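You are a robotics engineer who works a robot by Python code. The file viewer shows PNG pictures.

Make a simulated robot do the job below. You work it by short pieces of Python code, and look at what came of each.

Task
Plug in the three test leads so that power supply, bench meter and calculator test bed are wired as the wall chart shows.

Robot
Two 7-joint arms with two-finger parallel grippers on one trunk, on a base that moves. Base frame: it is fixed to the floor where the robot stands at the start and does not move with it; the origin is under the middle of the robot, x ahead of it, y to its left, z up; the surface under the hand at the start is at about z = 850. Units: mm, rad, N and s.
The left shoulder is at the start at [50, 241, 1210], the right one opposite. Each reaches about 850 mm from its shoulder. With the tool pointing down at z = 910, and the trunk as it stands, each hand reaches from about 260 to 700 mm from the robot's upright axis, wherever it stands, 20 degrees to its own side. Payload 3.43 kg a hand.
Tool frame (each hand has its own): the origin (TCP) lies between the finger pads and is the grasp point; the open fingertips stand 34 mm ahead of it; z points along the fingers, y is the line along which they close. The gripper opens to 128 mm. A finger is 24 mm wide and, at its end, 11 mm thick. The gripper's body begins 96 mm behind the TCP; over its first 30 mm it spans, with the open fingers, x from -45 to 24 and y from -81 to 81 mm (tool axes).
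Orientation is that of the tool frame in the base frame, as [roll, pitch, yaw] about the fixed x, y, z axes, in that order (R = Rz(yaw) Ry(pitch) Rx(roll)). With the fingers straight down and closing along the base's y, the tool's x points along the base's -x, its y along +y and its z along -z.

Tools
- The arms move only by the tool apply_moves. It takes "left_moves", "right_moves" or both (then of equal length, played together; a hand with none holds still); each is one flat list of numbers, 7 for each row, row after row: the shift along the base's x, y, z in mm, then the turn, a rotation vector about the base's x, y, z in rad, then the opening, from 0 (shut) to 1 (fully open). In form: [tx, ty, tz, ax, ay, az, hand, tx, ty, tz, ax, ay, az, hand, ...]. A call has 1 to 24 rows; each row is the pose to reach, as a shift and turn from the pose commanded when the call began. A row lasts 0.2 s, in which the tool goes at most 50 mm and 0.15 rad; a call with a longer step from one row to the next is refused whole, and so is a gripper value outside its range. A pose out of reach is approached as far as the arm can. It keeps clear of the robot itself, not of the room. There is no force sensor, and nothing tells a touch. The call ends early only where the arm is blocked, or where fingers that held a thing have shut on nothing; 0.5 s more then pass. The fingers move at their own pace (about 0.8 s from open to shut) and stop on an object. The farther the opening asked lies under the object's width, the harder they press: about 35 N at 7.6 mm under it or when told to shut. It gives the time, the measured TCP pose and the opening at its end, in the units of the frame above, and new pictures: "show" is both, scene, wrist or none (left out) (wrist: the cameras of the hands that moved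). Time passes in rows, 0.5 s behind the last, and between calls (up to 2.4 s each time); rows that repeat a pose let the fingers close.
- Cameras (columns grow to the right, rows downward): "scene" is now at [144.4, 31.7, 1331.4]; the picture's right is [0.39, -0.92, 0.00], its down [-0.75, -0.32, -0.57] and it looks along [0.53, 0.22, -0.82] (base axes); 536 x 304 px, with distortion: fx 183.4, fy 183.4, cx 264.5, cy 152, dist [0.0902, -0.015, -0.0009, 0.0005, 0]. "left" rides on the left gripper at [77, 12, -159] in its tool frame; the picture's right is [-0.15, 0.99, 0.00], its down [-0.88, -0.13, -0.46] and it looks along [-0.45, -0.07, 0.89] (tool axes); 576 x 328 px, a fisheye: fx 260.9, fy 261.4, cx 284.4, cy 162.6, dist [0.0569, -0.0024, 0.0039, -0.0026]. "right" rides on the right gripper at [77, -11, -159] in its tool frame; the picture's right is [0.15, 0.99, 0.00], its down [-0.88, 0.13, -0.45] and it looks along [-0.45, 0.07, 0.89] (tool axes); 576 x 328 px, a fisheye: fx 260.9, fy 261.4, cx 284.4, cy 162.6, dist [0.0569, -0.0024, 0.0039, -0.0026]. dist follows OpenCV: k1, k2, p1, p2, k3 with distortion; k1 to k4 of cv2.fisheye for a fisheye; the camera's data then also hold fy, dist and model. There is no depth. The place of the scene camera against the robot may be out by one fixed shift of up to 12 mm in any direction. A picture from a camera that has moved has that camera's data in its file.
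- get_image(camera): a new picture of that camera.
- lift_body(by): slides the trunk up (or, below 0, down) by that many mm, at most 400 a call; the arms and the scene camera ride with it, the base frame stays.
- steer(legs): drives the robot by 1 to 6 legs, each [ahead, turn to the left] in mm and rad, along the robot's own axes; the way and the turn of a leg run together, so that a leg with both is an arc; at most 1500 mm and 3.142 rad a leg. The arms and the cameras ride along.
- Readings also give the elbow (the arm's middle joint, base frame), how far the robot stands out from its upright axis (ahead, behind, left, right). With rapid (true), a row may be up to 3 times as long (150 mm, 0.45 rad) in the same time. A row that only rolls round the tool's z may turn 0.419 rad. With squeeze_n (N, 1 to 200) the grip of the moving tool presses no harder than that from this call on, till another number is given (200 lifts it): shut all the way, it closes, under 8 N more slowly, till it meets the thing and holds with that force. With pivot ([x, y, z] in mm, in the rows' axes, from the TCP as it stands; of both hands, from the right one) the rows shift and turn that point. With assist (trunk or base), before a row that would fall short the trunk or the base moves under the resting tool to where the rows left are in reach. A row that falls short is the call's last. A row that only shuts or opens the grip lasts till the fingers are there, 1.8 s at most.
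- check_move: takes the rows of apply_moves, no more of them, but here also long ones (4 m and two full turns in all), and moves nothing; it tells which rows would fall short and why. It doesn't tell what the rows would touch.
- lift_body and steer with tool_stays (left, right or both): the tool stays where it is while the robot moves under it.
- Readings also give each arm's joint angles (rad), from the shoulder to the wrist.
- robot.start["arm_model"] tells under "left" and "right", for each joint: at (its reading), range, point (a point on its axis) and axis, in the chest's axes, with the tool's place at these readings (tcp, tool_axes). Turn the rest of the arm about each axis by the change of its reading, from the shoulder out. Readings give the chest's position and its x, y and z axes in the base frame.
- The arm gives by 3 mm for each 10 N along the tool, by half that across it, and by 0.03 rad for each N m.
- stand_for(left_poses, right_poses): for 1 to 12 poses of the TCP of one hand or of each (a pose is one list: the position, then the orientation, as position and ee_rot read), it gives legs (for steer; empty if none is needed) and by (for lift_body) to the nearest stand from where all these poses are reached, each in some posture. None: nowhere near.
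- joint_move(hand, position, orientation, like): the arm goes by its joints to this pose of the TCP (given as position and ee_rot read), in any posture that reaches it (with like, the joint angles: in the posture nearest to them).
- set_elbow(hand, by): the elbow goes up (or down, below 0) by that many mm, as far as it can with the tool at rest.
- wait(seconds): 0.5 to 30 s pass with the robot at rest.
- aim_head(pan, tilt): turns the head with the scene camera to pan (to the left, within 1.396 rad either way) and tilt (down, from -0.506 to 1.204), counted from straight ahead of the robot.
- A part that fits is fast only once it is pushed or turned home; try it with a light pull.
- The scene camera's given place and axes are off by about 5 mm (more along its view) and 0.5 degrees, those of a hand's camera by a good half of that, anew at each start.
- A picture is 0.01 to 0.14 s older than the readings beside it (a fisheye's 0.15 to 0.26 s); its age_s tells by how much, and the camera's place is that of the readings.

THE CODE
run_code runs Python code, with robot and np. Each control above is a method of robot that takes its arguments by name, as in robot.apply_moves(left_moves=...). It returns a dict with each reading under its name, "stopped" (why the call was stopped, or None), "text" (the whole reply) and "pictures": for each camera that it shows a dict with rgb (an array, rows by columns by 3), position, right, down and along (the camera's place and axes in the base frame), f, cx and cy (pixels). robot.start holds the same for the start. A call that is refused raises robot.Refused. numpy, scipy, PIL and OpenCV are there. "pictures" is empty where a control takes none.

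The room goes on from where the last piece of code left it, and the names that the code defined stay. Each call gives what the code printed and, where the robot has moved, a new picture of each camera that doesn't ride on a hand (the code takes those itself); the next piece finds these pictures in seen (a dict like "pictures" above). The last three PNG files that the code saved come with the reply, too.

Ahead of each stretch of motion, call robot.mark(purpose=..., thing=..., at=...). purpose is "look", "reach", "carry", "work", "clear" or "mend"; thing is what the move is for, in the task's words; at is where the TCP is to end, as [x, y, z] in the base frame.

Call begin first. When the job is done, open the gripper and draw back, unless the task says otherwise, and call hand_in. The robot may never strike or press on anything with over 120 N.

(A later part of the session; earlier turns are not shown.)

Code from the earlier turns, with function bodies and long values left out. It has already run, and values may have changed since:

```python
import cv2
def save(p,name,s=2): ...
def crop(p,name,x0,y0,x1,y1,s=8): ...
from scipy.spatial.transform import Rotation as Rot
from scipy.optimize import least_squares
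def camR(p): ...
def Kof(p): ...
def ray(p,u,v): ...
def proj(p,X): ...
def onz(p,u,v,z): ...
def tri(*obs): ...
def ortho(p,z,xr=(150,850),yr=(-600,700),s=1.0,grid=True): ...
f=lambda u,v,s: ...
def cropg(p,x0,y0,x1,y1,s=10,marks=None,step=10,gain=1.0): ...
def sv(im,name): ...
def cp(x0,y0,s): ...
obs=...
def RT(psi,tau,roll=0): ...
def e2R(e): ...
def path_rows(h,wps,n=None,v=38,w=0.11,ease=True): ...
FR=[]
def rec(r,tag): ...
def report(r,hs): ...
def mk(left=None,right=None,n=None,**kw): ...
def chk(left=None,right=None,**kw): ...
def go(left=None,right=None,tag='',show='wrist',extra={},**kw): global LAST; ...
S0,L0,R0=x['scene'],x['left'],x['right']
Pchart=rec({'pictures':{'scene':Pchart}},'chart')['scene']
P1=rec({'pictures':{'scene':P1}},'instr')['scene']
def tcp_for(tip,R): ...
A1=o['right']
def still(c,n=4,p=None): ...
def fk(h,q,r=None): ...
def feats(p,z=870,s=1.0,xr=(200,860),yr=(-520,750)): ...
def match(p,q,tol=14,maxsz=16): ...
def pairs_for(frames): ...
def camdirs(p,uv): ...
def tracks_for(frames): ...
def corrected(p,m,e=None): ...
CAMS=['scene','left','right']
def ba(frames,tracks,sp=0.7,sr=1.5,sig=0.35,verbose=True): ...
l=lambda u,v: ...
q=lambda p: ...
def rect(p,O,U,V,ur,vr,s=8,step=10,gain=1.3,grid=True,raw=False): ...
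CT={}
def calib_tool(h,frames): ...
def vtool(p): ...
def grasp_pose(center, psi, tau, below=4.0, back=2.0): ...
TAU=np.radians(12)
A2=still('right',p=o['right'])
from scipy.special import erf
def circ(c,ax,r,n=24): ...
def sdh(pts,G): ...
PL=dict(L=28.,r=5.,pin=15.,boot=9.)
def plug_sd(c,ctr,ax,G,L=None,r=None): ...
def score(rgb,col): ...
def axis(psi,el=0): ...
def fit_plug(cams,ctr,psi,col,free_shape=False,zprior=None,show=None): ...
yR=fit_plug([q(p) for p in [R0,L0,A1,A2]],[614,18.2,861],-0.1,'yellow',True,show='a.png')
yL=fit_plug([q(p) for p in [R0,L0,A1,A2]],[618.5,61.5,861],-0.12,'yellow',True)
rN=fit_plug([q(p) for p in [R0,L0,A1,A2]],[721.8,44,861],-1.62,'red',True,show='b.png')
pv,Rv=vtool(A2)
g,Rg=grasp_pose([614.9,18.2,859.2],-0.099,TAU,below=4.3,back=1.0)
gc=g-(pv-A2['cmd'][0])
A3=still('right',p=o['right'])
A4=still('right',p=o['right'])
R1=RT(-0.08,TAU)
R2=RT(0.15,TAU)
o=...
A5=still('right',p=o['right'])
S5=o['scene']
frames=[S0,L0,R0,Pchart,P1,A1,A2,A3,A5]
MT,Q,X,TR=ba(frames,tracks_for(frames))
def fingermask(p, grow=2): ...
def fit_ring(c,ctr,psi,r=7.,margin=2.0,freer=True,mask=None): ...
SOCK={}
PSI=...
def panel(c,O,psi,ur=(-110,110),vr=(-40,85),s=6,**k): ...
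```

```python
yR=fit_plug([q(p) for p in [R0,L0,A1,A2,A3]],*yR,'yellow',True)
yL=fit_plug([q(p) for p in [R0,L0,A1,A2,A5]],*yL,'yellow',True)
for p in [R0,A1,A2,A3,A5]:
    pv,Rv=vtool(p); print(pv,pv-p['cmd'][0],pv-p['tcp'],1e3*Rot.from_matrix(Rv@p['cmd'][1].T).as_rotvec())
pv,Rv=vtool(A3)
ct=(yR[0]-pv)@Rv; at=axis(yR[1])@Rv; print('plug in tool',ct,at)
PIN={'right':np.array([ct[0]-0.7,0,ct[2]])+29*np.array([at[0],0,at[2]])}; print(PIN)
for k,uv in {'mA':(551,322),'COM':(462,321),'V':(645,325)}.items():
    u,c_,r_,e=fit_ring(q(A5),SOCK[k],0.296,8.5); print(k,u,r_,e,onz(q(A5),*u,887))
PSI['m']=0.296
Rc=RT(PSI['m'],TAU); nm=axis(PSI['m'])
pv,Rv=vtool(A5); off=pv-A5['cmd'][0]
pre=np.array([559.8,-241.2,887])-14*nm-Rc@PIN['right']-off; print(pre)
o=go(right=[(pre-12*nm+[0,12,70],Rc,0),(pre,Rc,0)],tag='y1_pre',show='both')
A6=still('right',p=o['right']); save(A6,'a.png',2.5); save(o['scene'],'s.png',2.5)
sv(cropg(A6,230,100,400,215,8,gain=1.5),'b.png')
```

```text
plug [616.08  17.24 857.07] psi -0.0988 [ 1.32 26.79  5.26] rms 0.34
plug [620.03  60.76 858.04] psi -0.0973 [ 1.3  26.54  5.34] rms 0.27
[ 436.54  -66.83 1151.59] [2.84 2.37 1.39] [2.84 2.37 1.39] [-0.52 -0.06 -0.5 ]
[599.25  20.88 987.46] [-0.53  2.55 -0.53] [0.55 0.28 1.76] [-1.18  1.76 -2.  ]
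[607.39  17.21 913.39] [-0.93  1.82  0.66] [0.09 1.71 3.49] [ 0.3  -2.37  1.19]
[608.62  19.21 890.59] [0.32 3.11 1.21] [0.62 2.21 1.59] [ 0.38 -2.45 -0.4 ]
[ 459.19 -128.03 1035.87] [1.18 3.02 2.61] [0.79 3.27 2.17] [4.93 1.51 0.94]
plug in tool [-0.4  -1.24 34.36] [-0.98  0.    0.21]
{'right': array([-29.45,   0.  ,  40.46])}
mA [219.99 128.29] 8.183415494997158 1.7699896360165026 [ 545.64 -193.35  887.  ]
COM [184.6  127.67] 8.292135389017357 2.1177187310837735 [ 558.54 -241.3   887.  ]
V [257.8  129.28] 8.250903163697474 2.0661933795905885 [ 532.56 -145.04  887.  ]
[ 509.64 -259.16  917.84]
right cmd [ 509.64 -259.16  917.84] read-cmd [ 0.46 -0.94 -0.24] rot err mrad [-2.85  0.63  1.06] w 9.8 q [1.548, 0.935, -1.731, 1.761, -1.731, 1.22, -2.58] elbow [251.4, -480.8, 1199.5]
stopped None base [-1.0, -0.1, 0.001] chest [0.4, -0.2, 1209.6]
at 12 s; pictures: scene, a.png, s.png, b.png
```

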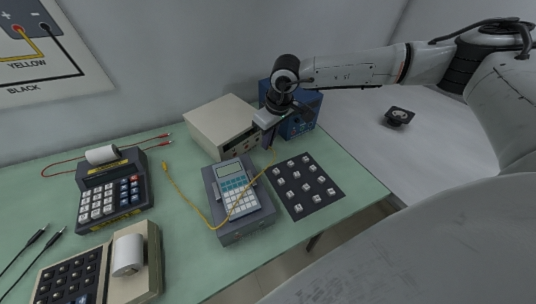

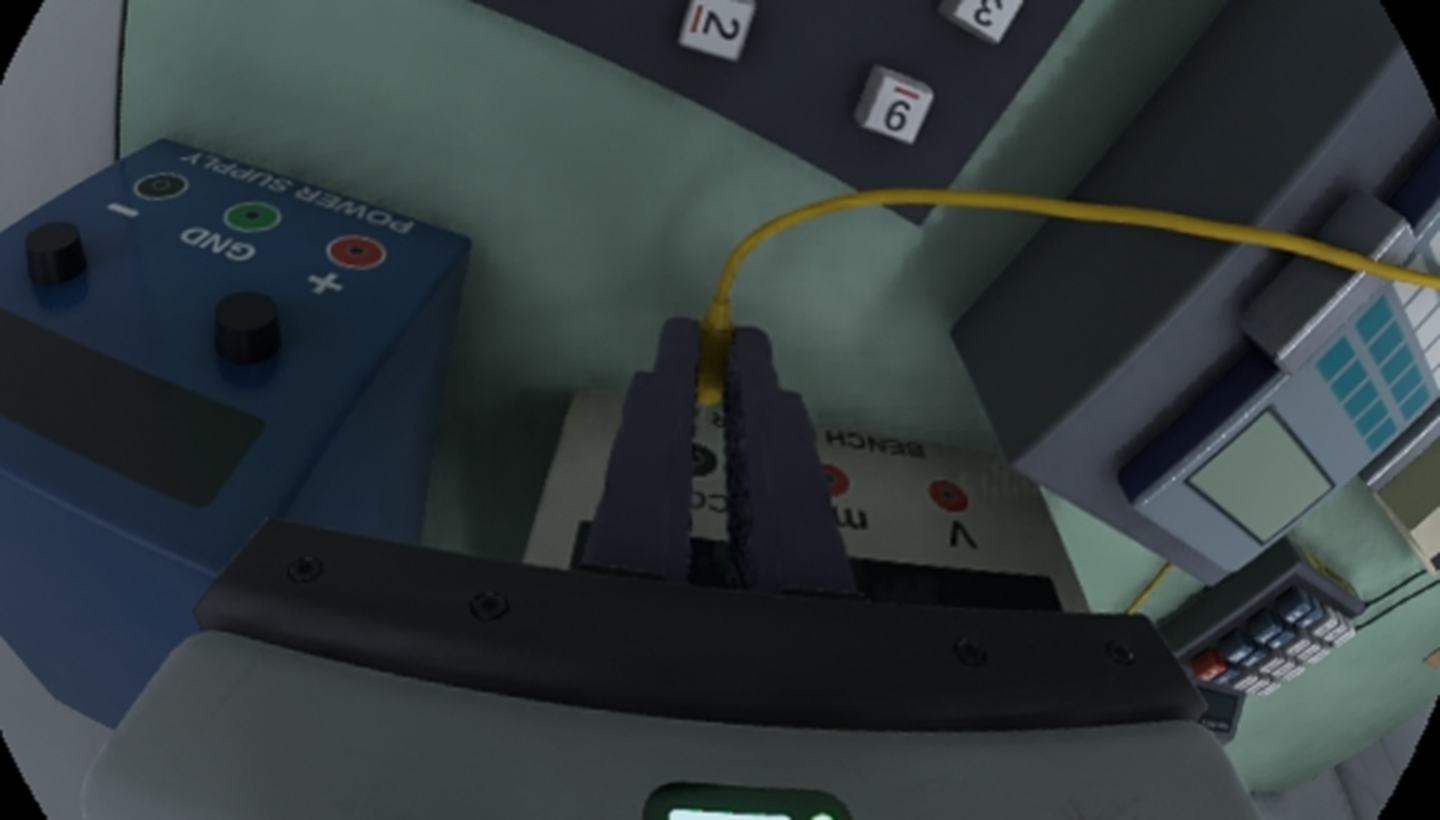

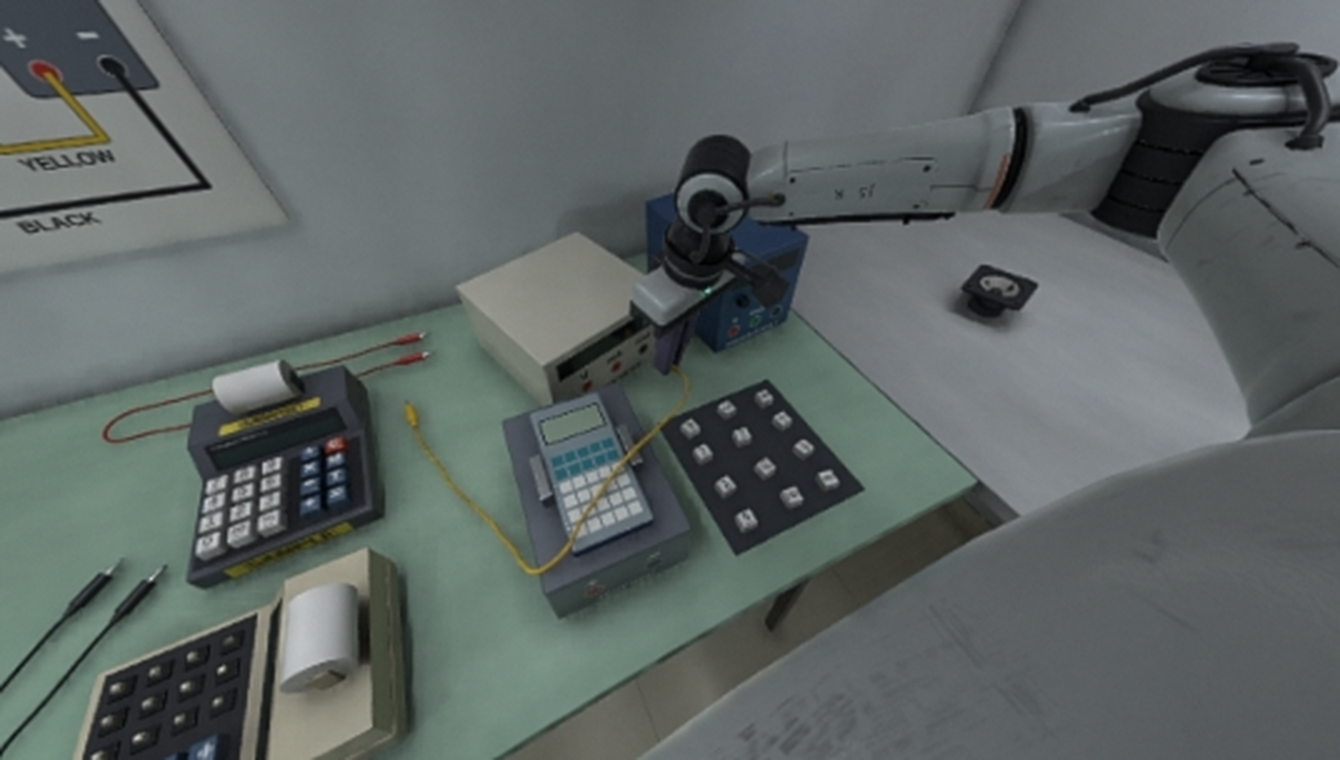

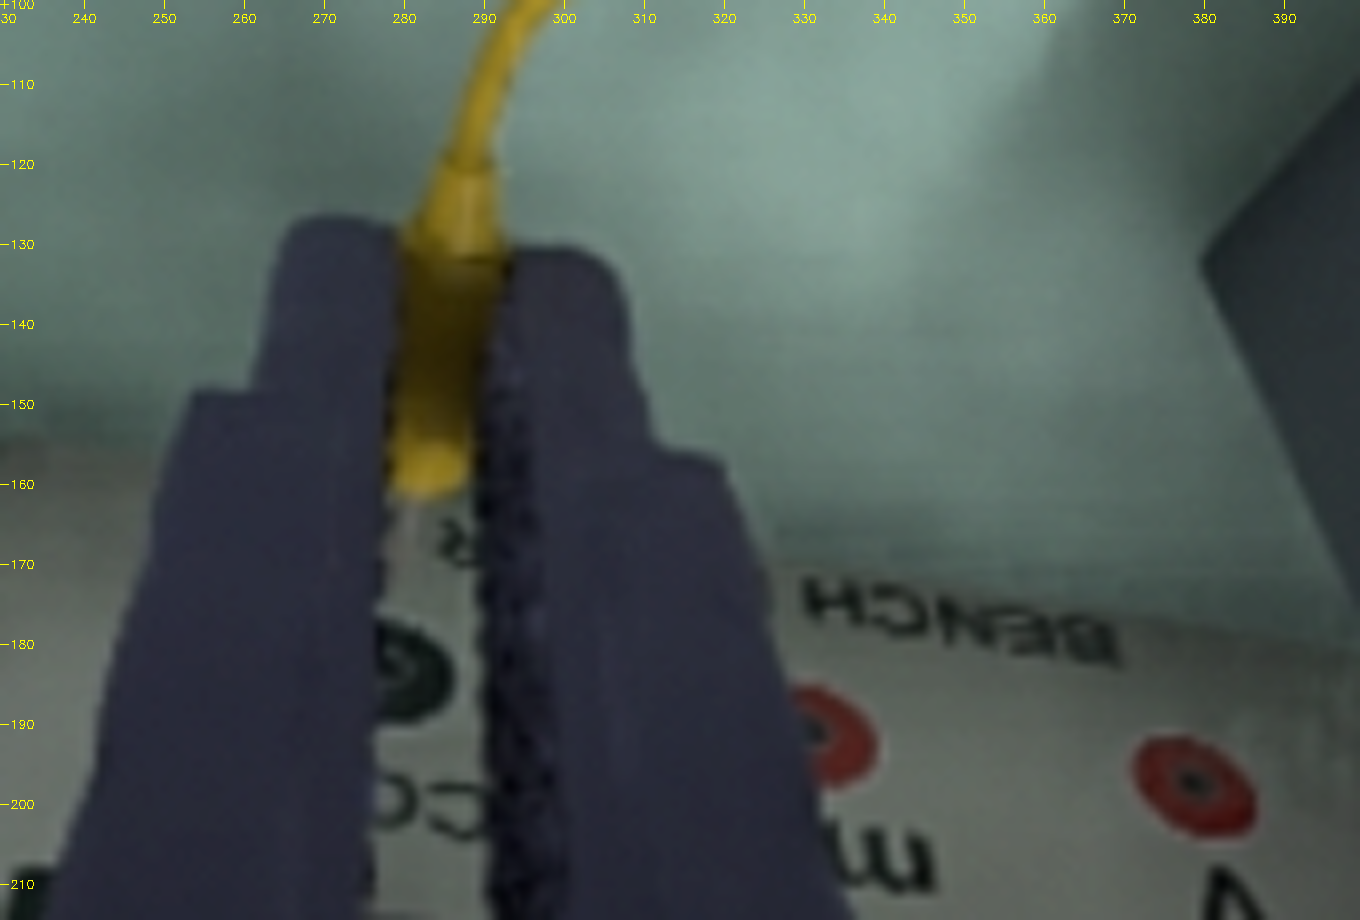

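```python
S6=o['scene']
from scipy.ndimage import map_coordinates, spline_filter
def prep(p):
    if 'lum' not in p:
        F=FR[p['id']]
        if 'lum' not in F:
            F['lum']=spline_filter(F.get('rgbf',F['rgb']).astype(float)@[.299,.587,.114],3); F['fm']=fingermask(F,3)
        p['lum']=F['lum'];p['fm']=F['fm']
def basis(n):
    U=np.cross([0,1.,0],n) if abs(n[2])>0.7 else np.cross([0,0,1.],n); U/=np.linalg.norm(U); return U,np.cross(n,U)
def psf(c,X,U,V):
    u=proj(c,[X,X+U,X+V]); J=(u[1:]-u[0]).T; H,W=c['rgb'].shape[:2]
    if not(6<u[0,0]<W-7 and 6<u[0,1]<H-7) or abs(np.linalg.det(J))<1e-3: return None
    if c['cam']!='scene' and np.hypot(u[0,0]-c['cx'],u[0,1]-c['cy'])>298: return None
    Ji=np.linalg.inv(J); return Ji@Ji.T*0.65**2
def gk(C):
    C=C+np.eye(2)*0.05; k=int(min(20,np.ceil(3*np.sqrt(np.linalg.eigvalsh(C)[1])))); y,x=np.mgrid[-k:k+1,-k:k+1]; Ci=np.linalg.inv(C)
    K=np.exp(-.5*(Ci[0,0]*x*x+2*Ci[0,1]*x*y+Ci[1,1]*y*y)); return K/K.sum()
def pmatch(r_,t_,X,n,hs0=6.,maxs=4.):
    U,V=basis(n)
    for c in (r_,t_):
        d=c['position']-X
        if d@n/np.linalg.norm(d)<0.3: return None
    Cr,Ct=psf(r_,X,U,V),psf(t_,X,U,V)
    if Cr is None or Ct is None: return None
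    w,E=np.linalg.eigh(Ct-Cr); Pp=E@np.diag(np.maximum(w,0))@E.T; Pn=E@np.diag(np.maximum(-w,0))@E.T
    px=np.linalg.det(Cr+Pp)**.25/0.65; g=min(np.linalg.det(Cr),np.linalg.det(Ct))**.25/0.65*0.7; hs=max(hs0,3.0*px)
    Kr,Kt=gk((Pp+0.3*(Cr+Pp))/g**2),gk((Pn+0.3*(Cr+Pp))/g**2); m=max(len(Kr),len(Kt))//2; k=int(hs/g)+m
    y,x=np.mgrid[-k:k+1,-k:k+1]*g; G=X+x.reshape(-1,1)*U+y.reshape(-1,1)*V
    def samp(c,G,K):
        uv=proj(c,G); H,W=c['lum'].shape; ui=uv.reshape(2*k+1,2*k+1,2)[m:-m,m:-m].reshape(-1,2)
        if ui.min()<1 or ui[:,0].max()>W-2 or ui[:,1].max()>H-2 or c['fm'][np.round(ui[:,1]).astype(int),np.round(ui[:,0]).astype(int)].any(): return None
        return cv2.filter2D(map_coordinates(c['lum'],[uv[:,1],uv[:,0]],order=3,prefilter=False,mode='nearest').reshape(x.shape),-1,K)
    A=samp(r_,G,Kr)
    if A is None: return None
    gy,gx=np.gradient(A,g); sl=(slice(m,-m),)*2; wt=np.exp(-(x*x+y*y)[sl].ravel()/(hs*hs)*0.8); a_=A[sl].ravel()
    if a_.std()<3: return None
    D=np.c_[a_,np.ones(len(a_)),gx[sl].ravel(),gy[sl].ravel()]*wt[:,None]; s=np.zeros(2); Pi=np.linalg.pinv(D)
    for it in range(10):
        B=samp(t_,G+s[0]*U+s[1]*V,Kt)
        if B is None: return None
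        b_=B[sl].ravel(); co=Pi@(b_*wt)
        if co[0]<0.15: return None
        d=-co[2:]/co[0]; d*=min(1,px/max(np.linalg.norm(d),1e-9)); s+=d
        if np.linalg.norm(s)>maxs+px: return None
        if np.linalg.norm(d)<0.01: break
    rel=np.sqrt(((D@co-b_*wt)**2).sum()/(((b_-np.average(b_,weights=wt**2))*wt)**2).sum())
    ev=np.linalg.eigvalsh(np.linalg.inv(D.T@D)[2:,2:])
    return proj(t_,X+s[0]*U+s[1]*V)[0],rel,np.sqrt(ev[1]/ev[0]),np.linalg.det(Ct)**.25
def normal_at(X):
    for k,s_ in (('m','mA'),('p','pG'),('t','t0')):
        if k in PSI and abs((X-SOCK[s_])@axis(PSI[k]))<5 and np.linalg.norm((X-SOCK[s_])[:2])<(100 if k=='m' else 70): return -axis(PSI[k])
    return np.array([0,0,1.])
def retrack(frames,seeds,relmax=0.28):
    C=[q(p) for p in frames]
    for c in C: prep(c)
    out=[];used=[]
    for X_,ids in seeds:
        if used and np.min(np.linalg.norm(np.array(used)-X_,axis=1))<6: continue
        n=normal_at(X_); U,V=basis(n); cand=[(np.linalg.det(psf(c,X_,U,V)),c['id']) for c in C if c['id'] in ids and psf(c,X_,U,V) is not None]
        if not cand: continue
        ref=Q[min(cand)[1]]; t=[(ref['id'],*proj(ref,X_)[0])]
        for c in C:
            if c['id']==ref['id']: continue
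            m=pmatch(ref,c,X_,n)
            if m is not None and m[1]<relmax and m[2]<3.0: t.append((c['id'],*m[0]))
        if len(t)>=2: out.append(t); used.append(X_)
    return out
import time; t0=time.time()
frames=[S0,L0,R0,Pchart,P1,A1,A2,A3,A5,A6]
MT,Q,X,TR=ba(frames,tracks_for(frames),verbose=False)
def pan(k,s_,u,v): return SOCK[s_]+u*np.array([np.sin(PSI[k]),-np.cos(PSI[k]),0])+[0,0,v]
PSI['p']=0.063
def manual_seeds():
    s=[(pan('m','mA',u,v),[A5['id']]) for u,v in [(-50,0),(0,0),(50,0),(-50,20),(-6,18),(8,18),(42,18),(58,18),(-40,-24),(-30,-24),(-20,-24),(-10,-24),(5,-24),(20,-24),(38,-24),(85,36),(85,62)]]
    s+=[(pan('m','mA',u,v),[S0['id']]) for u,v in [(-85,36),(-85,62)]]
    s+=[(pan('p','pG',u,v),[A6['id']]) for u,v in [(-40,0),(0,0),(40,0),(-40,20),(-9,19),(9,19),(40,19),(-45,-23),(-30,-23),(-15,-23),(0,-23),(15,-23),(30,-23),(43,-23),(-55,76),(-55,103),(55,76),(55,103)]]
    return s
order=np.argsort([-len(t) for t in TR])
seeds=manual_seeds()+[(X[j],[k[0] for k in TR[j]]) for j in order]
T2=retrack(frames,seeds); print(len(T2),np.bincount([len(t) for t in T2]),time.time()-t0)
MT,Q,X,TR=ba(frames,T2,sig=0.2); calib_tool('right',frames)
yR=fit_plug([q(p) for p in [R0,L0,A1,A2,A3]],*yR,'yellow',True)
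fit_plug([q(p) for p in [A1,A2,A3]],*yR,'yellow',True)
pv,Rv=vtool(A3); print('plug in tool',(yR[0]-pv)@Rv,time.time()-t0)
```

```text
381 [  0   0 126  86  85  28  19  10  25   2] 10.844579696655273
tracks 374 rms 0.15984461548530104
scene [ 3.93  0.02 -0.81 -2.15 -2.13  1.61]
left [ 1.7   2.48  1.32 -6.45 -1.63  0.58]
right [ 2.15  0.72 -1.08  3.85 -0.56 -1.44]
0 scene start 287 [-0.   -0.03 -0.66  1.51  0.09 -0.57]
1 left start 160 [ 0.24  0.1  -0.   -0.28 -0.85 -0.18]
2 right start 156 [-0.46  0.65  0.74 -1.79  1.04 -0.49]
3 scene chart 102 [-0.36 -0.06  0.07 -0.21  1.08  1.02]
4 scene instr 259 [ 0.15 -0.15  0.42 -1.98  0.5  -0.4 ]
6 right y1_above 79 [-0.54  0.46  0.43 -0.28  0.79 -0.5 ]
7 right y1_near 78 [ 0.63 -0.99  0.24  1.16  0.81  1.09]
8 right y1_at 67 [ 0.1   0.1   0.78 -0.61 -1.06  0.14]
11 right y1_carry 139 [ 0.38 -0.51 -1.02  1.84 -1.61  0.25]
13 right y1_pre 42 [-0.15  0.43 -0.98 -0.71  0.63 -0.11]
right cam in tool [  77.26   -9.4  -159.23] -> [  78.8   -11.1  -157.47    0.79] res [-0.13  0.52 -0.4   0.71  0.06 -0.18  0.39 -1.11  0.62 -0.68  0.7 ]
plug [616.56  17.01 856.55] psi -0.0966 [ 1.3  26.9   5.28] rms 0.31
plug [618.11  17.05 854.03] psi -0.0980 [ 1.36 27.36  5.35] rms 0.29
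plug in tool [-0.57 -1.18 34.9 ] 14.069135189056396
at 12 s; pictures: none, as the robot has not moved
```

```python
def with_intr(p,k):
    c=dict(p); c['f']=p['f']*(1+k[0]*1e-3); c['fy']=p['fy']*(1+(k[0]+k[1])*1e-3); c['cx']=p['cx']+k[2]; c['cy']=p['cy']+k[3]
    d=np.array(p['dist'],float).copy(); d[0]+=k[4]*1e-3; d[1]+=k[5]*1e-3; c['dist']=d; return c
def ba2(frames,tracks,sp=0.8,sr=2.0,sig=0.12,ki=1.0,extra=None,verbose=True,thrs=(0.9,0.45,None),x0=None):
    idx={p['id']:i for i,p in enumerate(frames)}; x=np.zeros(36+6*len(frames))
    pri=np.r_[[7]*3,[7]*3,([2.5]*3+[4]*3)*2,np.array([5,1.5,1.5,1.5,5,3]*3)*ki,np.concatenate([[p.get('sp',sp)]*3+[p.get('sr',sr)]*3 for p in frames])]
    for it,thr in enumerate(thrs):
        fi=np.array([idx[k[0]] for t in tracks for k in t]); ti=np.array([j for j,t in enumerate(tracks) for k in t]); uv=np.array([k[1:] for t in tracks for k in t])
        ff=np.array([p['f'] for p in frames])[fi]; cache={}
        def geo(x):
            Q=[with_intr(corrected(p,x[6*CAMS.index(p['cam']):][:6],x[36+6*i:][:6]),x[18+6*CAMS.index(p['cam']):][:6]) for i,p in enumerate(frames)]
            key=x[18:36].tobytes()
            if key not in cache:
                dc=np.zeros((len(fi),3))
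                for i,p in enumerate(Q):
                    if (fi==i).any(): dc[fi==i]=camdirs(p,uv[fi==i])
                cache[key]=dc
            dc=cache[key]
            O=np.array([q['position'] for q in Q])[fi]; d=np.einsum('nij,nj->ni',np.array([camR(q) for q in Q])[fi],dc)
            M=np.eye(3)-d[:,:,None]*d[:,None,:]; w=(ff/((O[:,2]-880)/np.maximum(-d[:,2],0.2)))**2
            A=np.zeros((len(tracks),3,3));B=np.zeros((len(tracks),3)); np.add.at(A,ti,M*w[:,None,None]); np.add.at(B,ti,np.einsum('nij,nj->ni',M,O)*w[:,None])
            X=np.linalg.solve(A,B[...,None])[...,0]; V=X[ti]-O; V/=np.linalg.norm(V,axis=1)[:,None]
            return (V-d)*ff[:,None],X,Q
        c_=1.0 if it==0 else 0.2
        def res(x):
            e,X,Q=geo(x); n2=(e**2).sum(1)+1e-12; e=e*np.sqrt(c_**2*np.log1p(n2/c_**2)/n2)[:,None]
            return np.r_[e.ravel()/sig,x/pri,(extra({c['id']:c for c in Q}) if extra else [])]
        s=least_squares(res,x,x_scale=1.0,max_nfev=12); x=s.x; e,X,Q=geo(x); en=np.linalg.norm(e,axis=1)
        if thr:
            new=[]
            for j,t in enumerate(tracks):
                ee=en[ti==j]
                if ee.max()>thr: t=[k for i,k in enumerate(t) if i!=ee.argmax()]
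                if len(t)>=2: new.append(t)
            tracks=new
    if verbose:
        print('tracks',len(tracks),'rms',np.sqrt((en**2).mean()),'median',np.median(en))
        for i,c in enumerate(CAMS): print(c,x[6*i:6*i+6],x[18+6*i:24+6*i])
        for i,p in enumerate(frames): print(p['id'],p['cam'],p['tag'],(fi==i).sum(),x[36+6*i:][:6],'%.3f'%(np.median(en[fi==i]) if (fi==i).any() else 0))
    return {c:(x[6*i:6*i+6],x[18+6*i:24+6*i]) for i,c in enumerate(CAMS)},{q['id']:q for q in Q},X,tracks
t0=time.time()
MT,Q,X,TR=ba2(frames,T2); calib_tool('right',frames)
yR=fit_plug([q(p) for p in [R0,L0,A1,A2,A3]],*yR,'yellow',True,show='b.png')
fit_plug([q(p) for p in [A1,A2,A3]],*yR,'yellow',True)
fit_plug([q(p) for p in [R0,L0,A1,A2]],*yR,'yellow',True)
pv,Rv=vtool(A3); print('plug in tool',(yR[0]-pv)@Rv,time.time()-t0)
def showres(p,s=2):
    im=cv2.resize(p['rgb'],None,fx=s,fy=s,interpolation=cv2.INTER_CUBIC)
    for t,X_ in zip(TR,X):
        for k in t:
            if k[0]==p['id']:
                u=(np.array(k[1:])+.5)*s; e=(proj(q(p),X_)[0]-k[1:])*100
                cv2.circle(im,tuple(u.astype(int)),2,(255,0,0),-1); cv2.line(im,tuple(u.astype(int)),tuple((u+e).astype(int)),(0,255,255),1)
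    return im
sv(np.vstack([np.hstack([showres(A1,1.4),showres(A3,1.4)]),np.hstack([showres(A5,1.4),showres(A6,1.4)])]),'a.png')
```

```text
tracks 368 rms 0.14009843699394098 median 0.08570675012684709
scene [ 3.25  0.72 -0.44 -0.74 -2.99  1.32] [-0.87  0.74 -0.46 -0.26  1.09 -0.85]
left [ 1.76  2.39  0.16 -4.28 -1.22  0.42] [ 3.9  -1.39  0.24 -0.38 -1.81 -0.92]
right [ 2.25  0.7  -1.12  4.96 -1.24 -2.27] [ 0.82 -1.16  0.01 -0.    1.21 -1.31]
0 scene start 284 [ 0.07  0.28 -0.06  0.86  0.62 -0.57] 0.089
1 left start 155 [ 0.25  0.14  0.1  -0.34 -0.97 -0.25] 0.094
2 right start 150 [-0.6   0.75  0.75 -1.34  0.25 -0.57] 0.072
3 scene chart 102 [-0.5  -0.44  0.06  0.24  1.72  1.36] 0.091
4 scene instr 255 [ 0.26 -0.13 -0.33 -2.76 -0.6  -0.24] 0.092
6 right y1_above 79 [-0.38  0.56  0.69 -1.02  1.78 -0.81] 0.090
7 right y1_near 79 [ 0.77 -1.13  0.19  1.18  1.82  1.15] 0.062
8 right y1_at 68 [ 0.04  0.07  0.76 -1.48 -0.82 -0.1 ] 0.081
11 right y1_carry 136 [ 0.34 -0.64 -1.06  2.61 -1.78  0.57] 0.092
13 right y1_pre 42 [-0.26  0.54 -1.07 -0.54  0.25  0.13] 0.051
right cam in tool [  77.31   -9.3  -159.26] -> [  78.6   -10.89 -157.57    0.79] res [-0.06  0.3  -0.4   0.95  0.03 -0.25  0.34 -1.04  0.51 -0.64  0.68]
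plug [616.38  16.74 856.11] psi -0.0970 [ 1.3  26.93  5.29] rms 0.30
plug [617.63  16.76 854.05] psi -0.0978 [ 1.35 27.33  5.34] rms 0.29
plug [616.37  16.63 856.32] psi -0.0966 [ 1.26 26.95  5.3 ] rms 0.24
plug in tool [-0.65 -1.14 35.21] 4.0592920780181885
at 12 s; pictures: b.png, a.png
```

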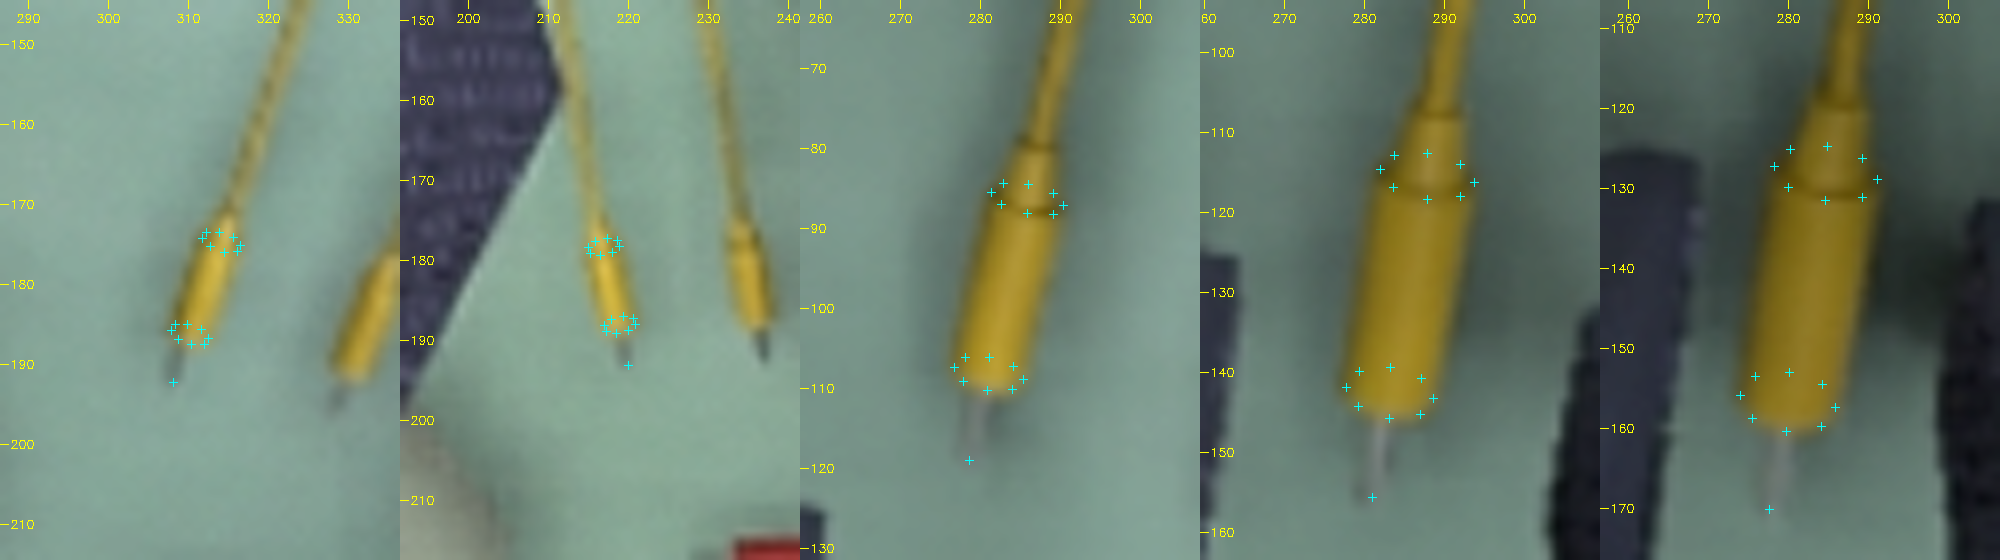

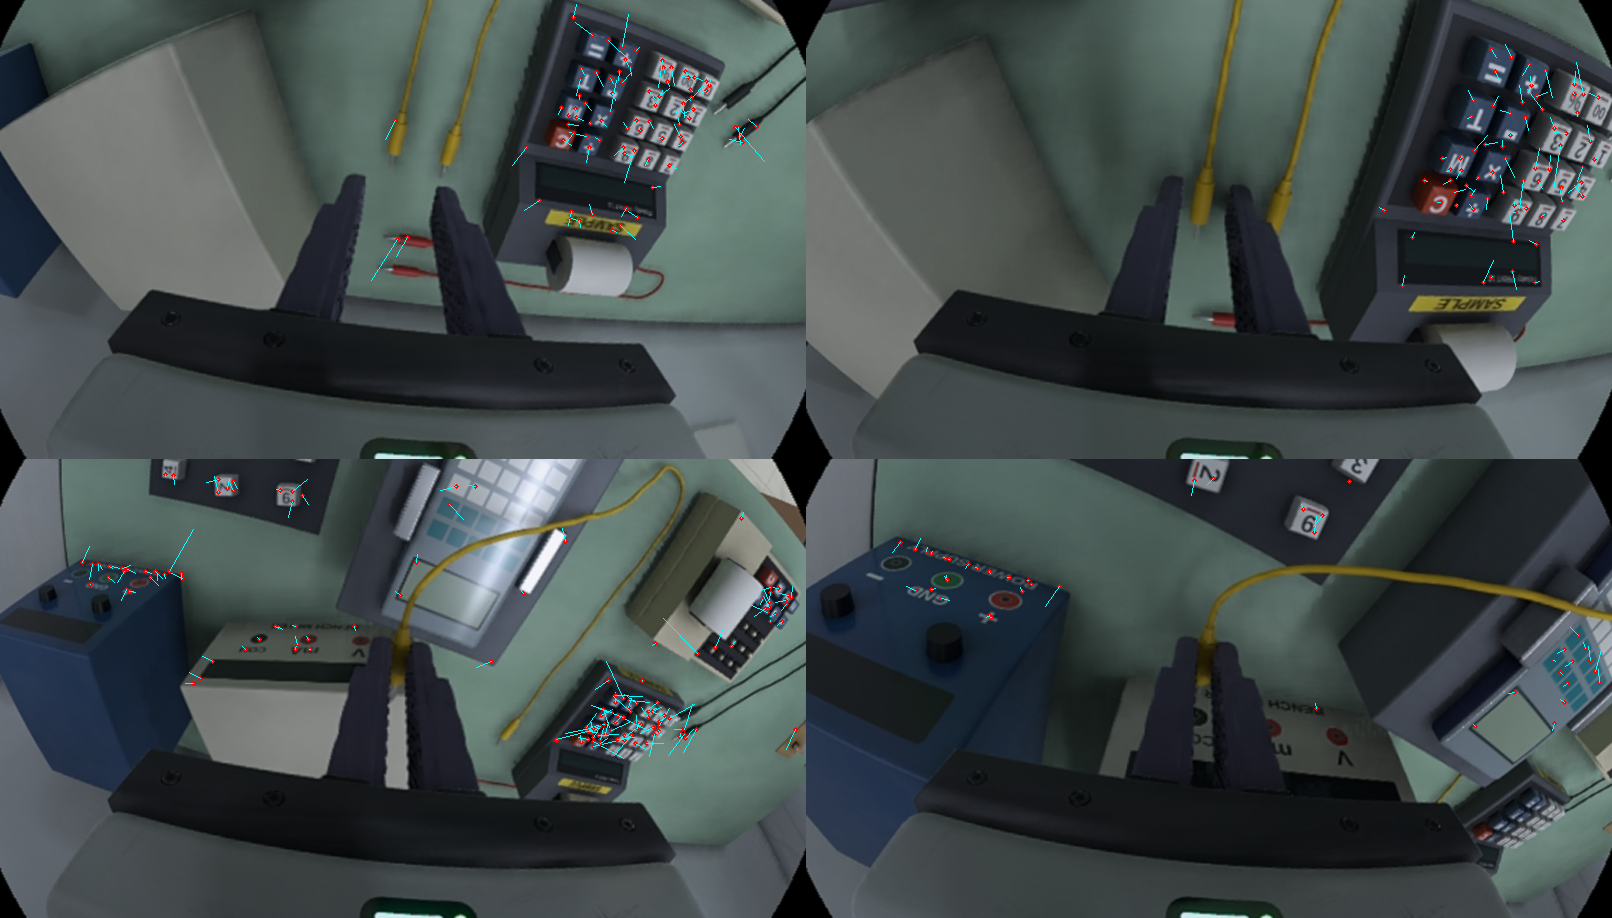

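```python
L6=still('left')
def plug_px(c,ctr,psi,col):
    ctr=np.array(ctr,float); u=proj(c,ctr)[0]; H,W=c['rgb'].shape[:2]; ax=axis(psi)
    yy,xx=np.mgrid[max(int(u[1])-35,0):min(int(u[1])+35,H),max(int(u[0])-35,0):min(int(u[0])+35,W)]; G=np.c_[xx.ravel(),yy.ravel()]
    b_,_=plug_sd(c,ctr,ax,G); G=G[(b_<4.5)&~fingermask(c,2)[G[:,1],G[:,0]]]
    rgb=c.get('rgbf',c['rgb'])[G[:,1],G[:,0]].astype(float); Y=rgb@[.299,.587,.114]
    y={'yellow':rgb[:,0]-Y-0.6*(rgb[:,2]-Y),'red':rgb[:,1],'black':Y}[col]
    def res(x):
        _,d=plug_sd(c,ctr+[x[0],x[1],0],ax,G); a_=0.5-0.5*erf((d+x[3])/((1+x[2])*1.414)); A=np.c_[a_,np.ones(len(a_))]
        return np.r_[(A@np.linalg.lstsq(A,y,rcond=None)[0]-y)/y.std()*3,x[3]*3]
    s=least_squares(res,np.zeros(4),loss='soft_l1'); return proj(c,ctr+[s.x[0],s.x[1],0])[0]
PL.update(L=26.5,r=5.2)
yL=fit_plug([q(p) for p in [R0,L0,A1,A2]],*yL,'yellow')
rN=fit_plug([q(p) for p in [R0,L0,A1,A2]],*rN,'red')
EX=[]
for (ctr,psi),col,fs in [(yR,'yellow',[S0,L0,R0,P1,Pchart,A1,A2,A3]),(yL,'yellow',[S0,L0,R0,P1,Pchart,A1,A2]),(rN,'red',[S0,L0,R0,P1,Pchart,A1])]:
    fs=[p for p in fs if p['cam']=='scene' or proj(q(p),ctr)[0,1]<205]
    t=[(p['id'],*plug_px(q(p),ctr,psi,col)) for p in fs]; EX.append(t); print(col,*tri(*[(Q[k[0]],k[1],k[2]) for k in t]))
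RING={}
for k in ['V','mA','COM','p+','pG','p-']:
    fs=[A5,A6,S0,P1]+([R0] if k not in('mA','COM') else [])
    if k=='p-': fs.remove(S0) if False else None; fs=[A5,A6,P1,R0] if k=='p-' else fs
    t=[]
    for p in fs:
        u,c_,r_,e=fit_ring(q(p),SOCK[k],PSI['p' if k[0]=='p' else 'm'],8.2); t.append((p['id'],*u))
    RING[k]=t; print(k,*tri(*[(Q[k[0]],k[1],k[2]) for k in t]),*tri(*[(Q[k[0]],k[1],k[2]) for k in t[:2]]))
sv(np.hstack([cropg(A1,100,10,145,55,10,gain=1.7),cropg(A2,22,46,67,91,10,gain=2),cropg(A3,0,62,45,107,10,gain=2)]),'a.png')
u=proj(q(P1),[530,-250,890])[0].astype(int); u5=proj(q(P1),[465,-130,1000])[0].astype(int)
sv(np.hstack([cropg(S5,u5[0]-20,u5[1]-25,u5[0]+20,u5[1]+20,16,gain=1.7),cropg(S6,u[0]-20,u[1]-25,u[0]+20,u[1]+20,16,gain=1.7)]),'b.png')
save(L6,'c.png',2.5)
```

```text
plug [620.52  60.48 856.58] psi -0.0952 [1.3] rms 0.26
plug [725.32  43.46 856.56] psi -1.6259 [1.12] rms 0.91
yellow [616.45  16.69 856.55] [0.4, 0.4, 0.2, 0.8, 0.2, 0.5, 0.3, 0.3]
yellow [620.72  60.61 856.44] [0.6, 0.4, 0.0, 0.1, 0.1, 0.4, 0.3]
red [725.13  43.2  854.96] [0.7, 0.6, 0.7, 0.4]
V [ 534.08 -145.47  884.26] [0.1, 0.3, 0.1, 0.1, 0.3] [ 534.27 -145.51  884.34] [0.1, 0.1]
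mA [ 547.3  -194.22  884.71] [0.1, 0.2, 0.1, 0.1] [ 547.43 -194.15  884.65] [0.1, 0.1]
COM [ 559.92 -241.95  885.43] [0.2, 0.6, 0.3, 0.4] [ 559.7  -242.03  886.19] [0.3, 0.3]
p+ [ 530.34 -374.36  885.  ] [0.2, 0.2, 0.2, 0.4, 0.2] [ 529.79 -373.94  885.78] [0.1, 0.1]
pG [ 533.29 -415.47  883.82] [0.3, 0.4, 0.2, 0.5, 0.7] [ 532.15 -414.34  884.92] [0.1, 0.1]
p- [ 532.56 -451.79  886.51] [0.5, 0.8, 0.4, 0.9] [ 534.75 -455.1   883.9 ] [0.1, 0.1]
at 12 s; pictures: a.png, b.png, c.png
```

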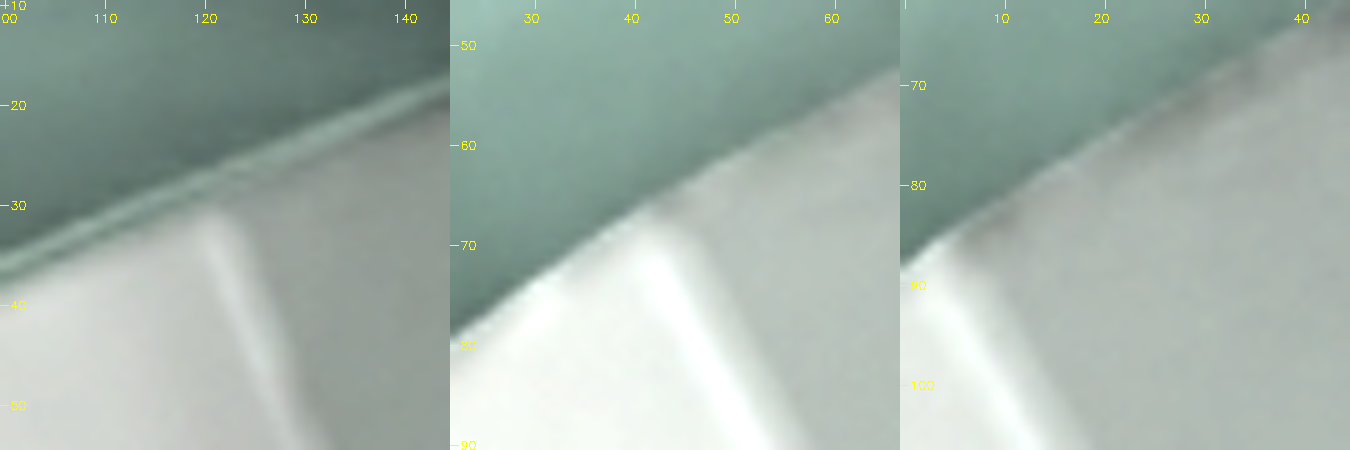

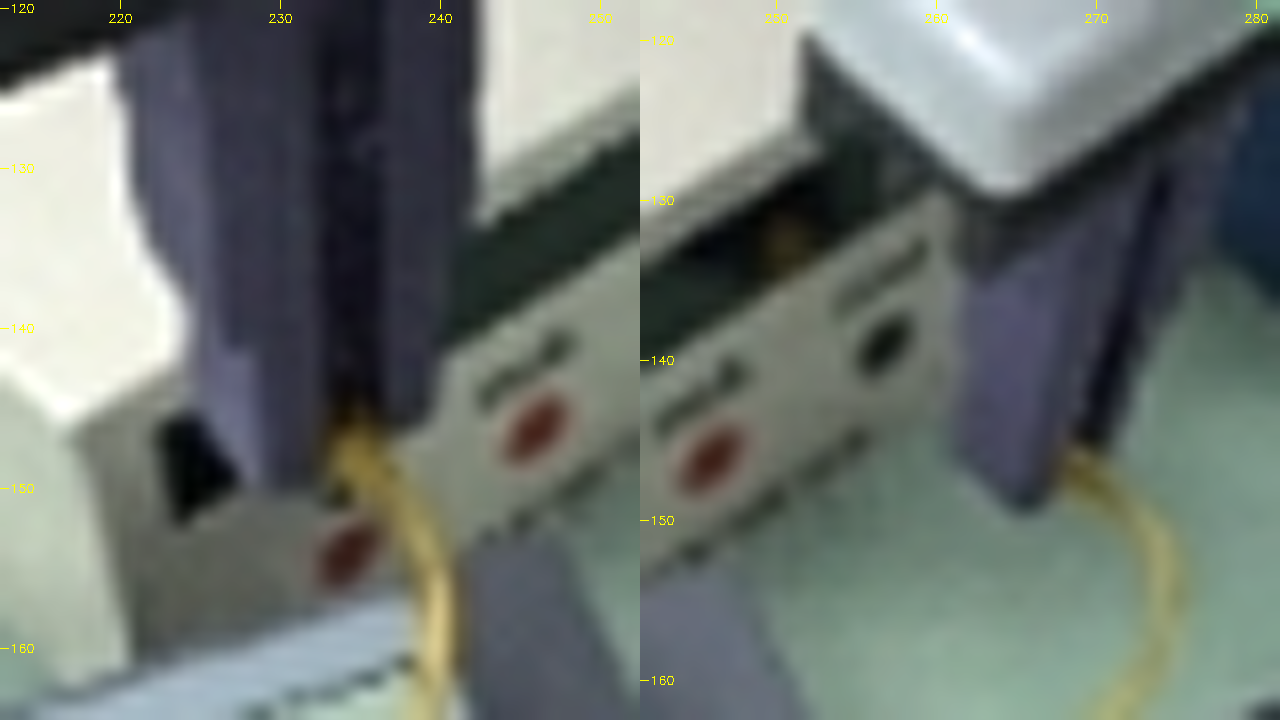

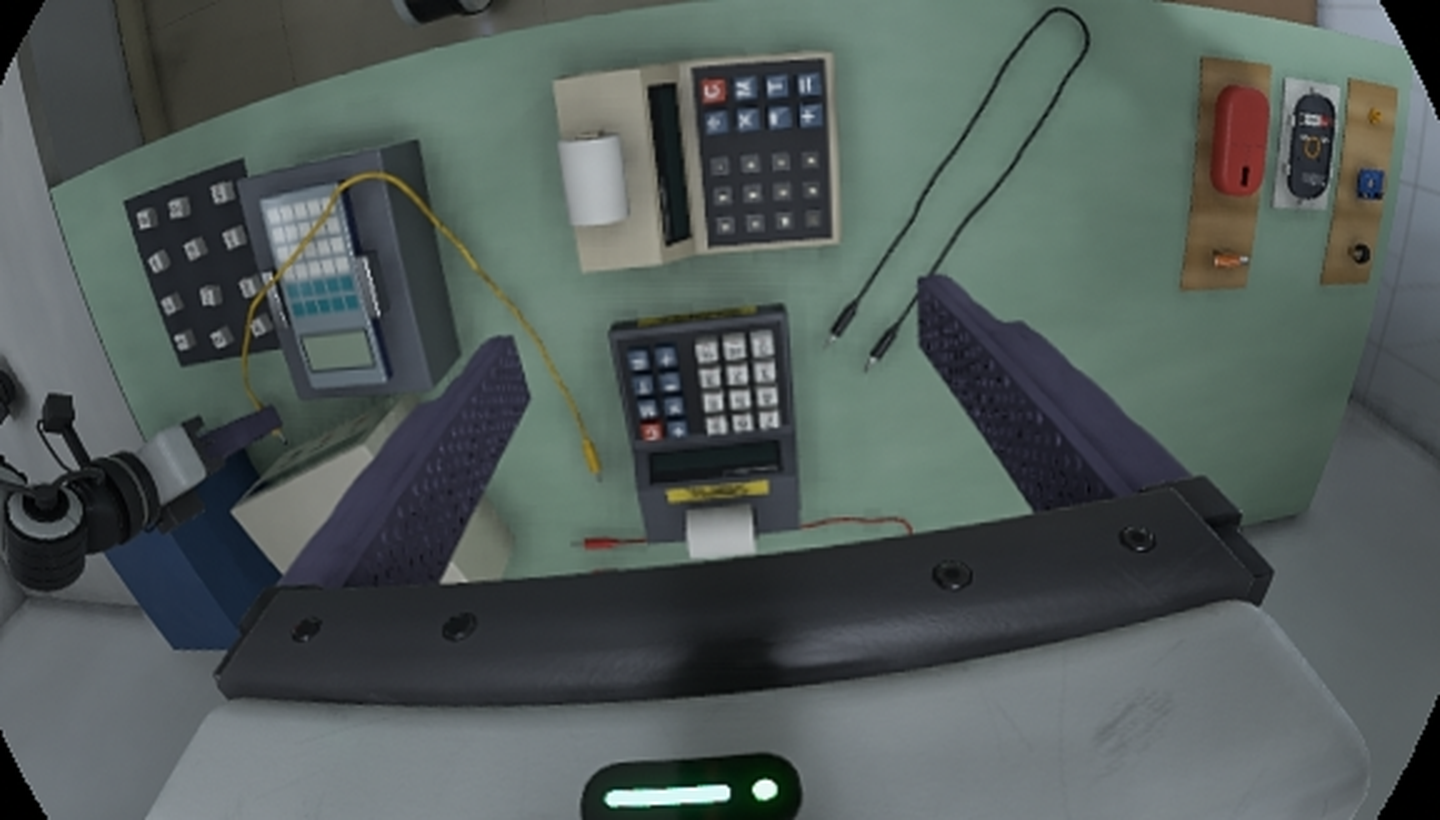

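```python
def tt(Q,t): return tri(*[(Q[k[0]],k[1],k[2]) for k in t])[0]
RT_=[RING['V'],RING['mA'],RING['p+'][:4],RING['pG'][:2],RING['p-'][:2]]
def extra(Q):
    V,mA,pp,pm=tt(Q,RING['V']),tt(Q,RING['mA']),tt(Q,RING['p+'][:2]),tt(Q,RING['p-'][:2]); k=RING['COM'][0]; C_=onz(Q[k[0]],k[1],k[2],(V[2]+mA[2])/2)
    return [(np.linalg.norm(V-C_)-100)/0.25,(V[2]-mA[2])/0.4,((pp[2]+pm[2])/2-(V[2]+mA[2])/2)/1.0]
MT,Q,X,TR=ba2(frames,T2+EX[:2]*6+RT_*3,ki=0.3,extra=extra); calib_tool('right',frames); print(extra(Q))
yR=fit_plug([q(p) for p in [R0,L0,A1,A2,A3]],*yR,'yellow',True)
fit_plug([q(p) for p in [A1,A2,A3]],*yR,'yellow',True)
print([tt(Q,t) for t in EX])
for k in RING: print(k,tt(Q,RING[k]),tt(Q,RING[k][:2]))
pv,Rv=vtool(A3); print('plug in tool',(yR[0]-pv)@Rv,(tt(Q,EX[0])-pv)@Rv)
for p in [R0,A1,A2,A3,A5,A6]:
    pv,Rv=vtool(p); print(pv,pv-p['cmd'][0],pv-p['tcp'],1e3*Rot.from_matrix(Rv@p['cmd'][1].T).as_rotvec())
def shift(p1,p2,x0,y0,x1,y1):
    g=lambda p:(p.get('rgbf',p['rgb'])[y0:y1,x0:x1]@[.299,.587,.114]).astype(np.float32)
    cc,W=cv2.findTransformECC(g(p1),g(p2),np.eye(2,3,dtype=np.float32),cv2.MOTION_TRANSLATION,(3,100,1e-6),None,3); return W[:,2],cc
print('bg',shift(A3,A4,430,60,540,170),'other plug',shift(A3,A4,325,110,355,140),'boot',shift(A3,A4,280,112,292,126))
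def toolcam(p):
    t,Rct=CT[p['cam']]; c=with_intr(p,MT[p['cam']][1]); c['position']=t; c['right'],c['down'],c['along']=Rct.T; return c
at=np.array([-np.cos(TAU),0,np.sin(TAU)]); up=np.array([-np.sin(TAU),0,-np.cos(TAU)])
pv,Rv=vtool(A3); ct=(yR[0]-pv)@Rv
sv(np.vstack([rect(toolcam(p),[ct[0],0,ct[2]],at,[0,1,0],(-35,40),(-9,9),s=18,step=5,gain=1.7) for p in [A3,A4,A5,A6]]),'a.png')
sv(cropg(L6,90,150,130,190,20,gain=1.7,marks=proj(q(L0),vtool(A6)[0]+(np.array([ct[0],0,ct[2]])+np.outer([-22,13,29],at))@vtool(A6)[1].T)),'b.png')
```

```text
tracks 394 rms 0.13716071849925435 median 0.08228403968228146
scene [ 3.41  0.12 -0.62 -0.68 -3.2   2.12] [-0.44  0.41 -0.46 -0.38 -0.04 -0.35]
left [ 0.71  2.28  1.08 -5.25 -1.28  0.71] [ 0.86 -0.36 -0.26 -0.17 -0.9  -0.23]
right [ 2.2   0.94 -1.43  5.88 -0.18 -0.74] [ 0.58 -0.46  0.14  0.18  0.86 -0.49]
0 scene start 305 [ 0.16  0.03 -0.09  1.44  0.64 -0.32] 0.086
1 left start 166 [ 0.26  0.03  0.01 -0.32 -1.21 -0.28] 0.087
2 right start 165 [-0.77  0.69  0.52 -1.44 -1.38  0.14] 0.069
3 scene chart 114 [-0.49 -0.51  0.25  0.28  1.7   0.99] 0.086
4 scene instr 276 [ 0.36  0.18 -0.45 -2.86 -0.24 -0.21] 0.094
6 right y1_above 91 [-0.27  0.33  0.53  0.02  2.82 -1.68] 0.094
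7 right y1_near 91 [ 0.65 -1.21  0.35  1.43  2.78  0.58] 0.061
8 right y1_at 74 [-0.25  0.04  1.25 -2.38 -0.31 -0.69] 0.074
11 right y1_carry 151 [ 0.46 -0.56 -1.15  2.89 -2.63  0.99] 0.091
13 right y1_pre 57 [-0.12  0.98 -1.17 -0.44  0.61  1.06] 0.058
right cam in tool [  77.23   -9.34 -159.65] -> [  78.39  -11.14 -157.68    0.81] res [-0.13  0.66 -0.41  0.57  0.03 -0.14  0.43 -1.15  0.46 -0.72  0.79]
[np.float64(1.4404827533454068), np.float64(-1.0591262489262476), np.float64(0.6073360914108434)]
plug [615.57  16.71 856.86] psi -0.0989 [ 1.3  26.79  5.29] rms 0.28
plug [615.71  16.72 856.56] psi -0.0996 [ 1.35 26.9   5.29] rms 0.28
[array([615.72,  16.74, 857.41]), array([620.1 ,  60.62, 857.24]), array([722.45,  43.02, 857.37])]
V [ 533.7  -145.2   884.74] [ 533.83 -145.23  884.77]
mA [ 546.85 -193.89  885.17] [ 546.95 -193.82  885.05]
COM [ 559.41 -241.56  885.88] [ 559.15 -241.64  886.57]
p+ [ 529.77 -373.67  885.51] [ 529.14 -373.16  886.32]
pG [ 532.71 -414.7   884.27] [ 531.4  -413.33  885.56]
p- [ 532.05 -451.04  886.81] [ 533.78 -453.62  884.8 ]
plug in tool [-0.4  -1.16 35.08] [-0.65 -1.11 34.57]
[ 436.17  -66.37 1151.82] [2.47 2.83 1.62] [2.47 2.83 1.62] [-0.88 -2.41 -0.62]
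[598.83  20.64 987.54] [-0.95  2.31 -0.45] [0.13 0.04 1.84] [-0.47  3.26 -3.63]
[606.97  16.76 913.42] [-1.34  1.37  0.68] [-0.33  1.26  3.52] [1.02 0.24 1.24]
[607.97  18.68 891.07] [-0.33  2.58  1.69] [-0.03  1.68  2.07] [-1.69 -2.   -1.15]
[ 459.11 -128.39 1035.78] [1.1  2.66 2.52] [0.71 2.91 2.08] [ 6.55 -0.34  1.85]
[ 510.92 -257.48  919.04] [1.29 1.68 1.2 ] [0.82 2.62 1.44] [-2.78  0.62  2.69]
Traceback (most recent call last):
  File "code22", line 18, in <module>
    print('bg',shift(A3,A4,430,60,540,170),'other plug',shift(A3,A4,325,110,355,140),'boot',shift(A3,A4,280,112,292,126))
                                                                                            ~~~~~^^^^^^^^^^^^^^^^^^^^^^^
  File "code22", line 17, in shift
    cc,W=cv2.findTransformECC(g(p1),g(p2),np.eye(2,3,dtype=np.float32),cv2.MOTION_TRANSLATION,(3,100,1e-6),None,3); return W[:,2],cc
         ~~~~~~~~~~~~~~~~~~~~^^^^^^^^^^^^^^^^^^^^^^^^^^^^^^^^^^^^^^^^^^^^^^^^^^^^^^^^^^^^^^^^^^^^^^^^^^^^^^^^^^^^^
cv2.error: OpenCV(4.12.0) /io/opencv/modules/video/src/ecc.cpp:589: error: (-7:Iterations do not converge) The algorithm stopped before its convergence. The correlation is going to be minimized. Images may be uncorrelated or non-overlapped in function 'findTransformECC'
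at 12 s; pictures: none, as the robot has not moved
```

```python
print('bg',shift(A3,A4,430,60,540,170),shift(A3,A4,380,110,440,200))
def toolcam(p):
    t,Rct=CT[p['cam']]; c=with_intr(p,MT[p['cam']][1]); c['position']=t; c['right'],c['down'],c['along']=Rct.T; return c
at=np.array([-np.cos(TAU),0,np.sin(TAU)]); up=np.array([-np.sin(TAU),0,-np.cos(TAU)])
pv,Rv=vtool(A3); ct=(yR[0]-pv)@Rv
sv(np.vstack([rect(toolcam(p),[ct[0],0,ct[2]],at,[0,1,0],(-35,40),(-9,9),s=18,step=5,gain=1.7) for p in [A3,A4,A5,A6]]),'a.png')
sv(cropg(L6,90,150,130,190,20,gain=1.7,marks=proj(q(L0),vtool(A6)[0]+(np.array([ct[0],0,ct[2]])+np.outer([-22,13,29],at))@vtool(A6)[1].T)),'b.png')
for p,y in [(A3,-1.16),(A4,0.2),(A5,0.2),(A6,0.2)]:
    im,us,vs=rect(toolcam(p),np.array([ct[0],y,ct[2]])+5*up,at,[0,1,0],(-30,22),(-1.2,1.2),s=20,raw=True)
    pr=im.mean(0); Y=pr@[.299,.587,.114]; ch=Y-pr[:,2]
    def mn(a0,a1,v): m=(us>a0)&(us<a1); return us[m][v[m].argmin()]
    hi=ch[(us>8)&(us<10)].mean(); lo=ch[(us>17)&(us<19)].mean()
    print(p['tag'],mn(-25,-21,Y),mn(-15,-12,Y),mn(10,17,np.abs(ch-(hi+lo)/2)))
```

```text
bg (array([1.02, 1.06], dtype=float32), 0.9968905930314419) (array([0.95, 1.05], dtype=float32), 0.9980947860583371)
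y1_at -24.275 -14.475 13.774999999999999
y1_shut -23.575 -12.024999999999999 14.674999999999997
y1_carry -23.675 -12.024999999999999 14.875
y1_pre -23.675 -12.024999999999999 15.024999999999999
at 12 s; pictures: a.png, b.png
```

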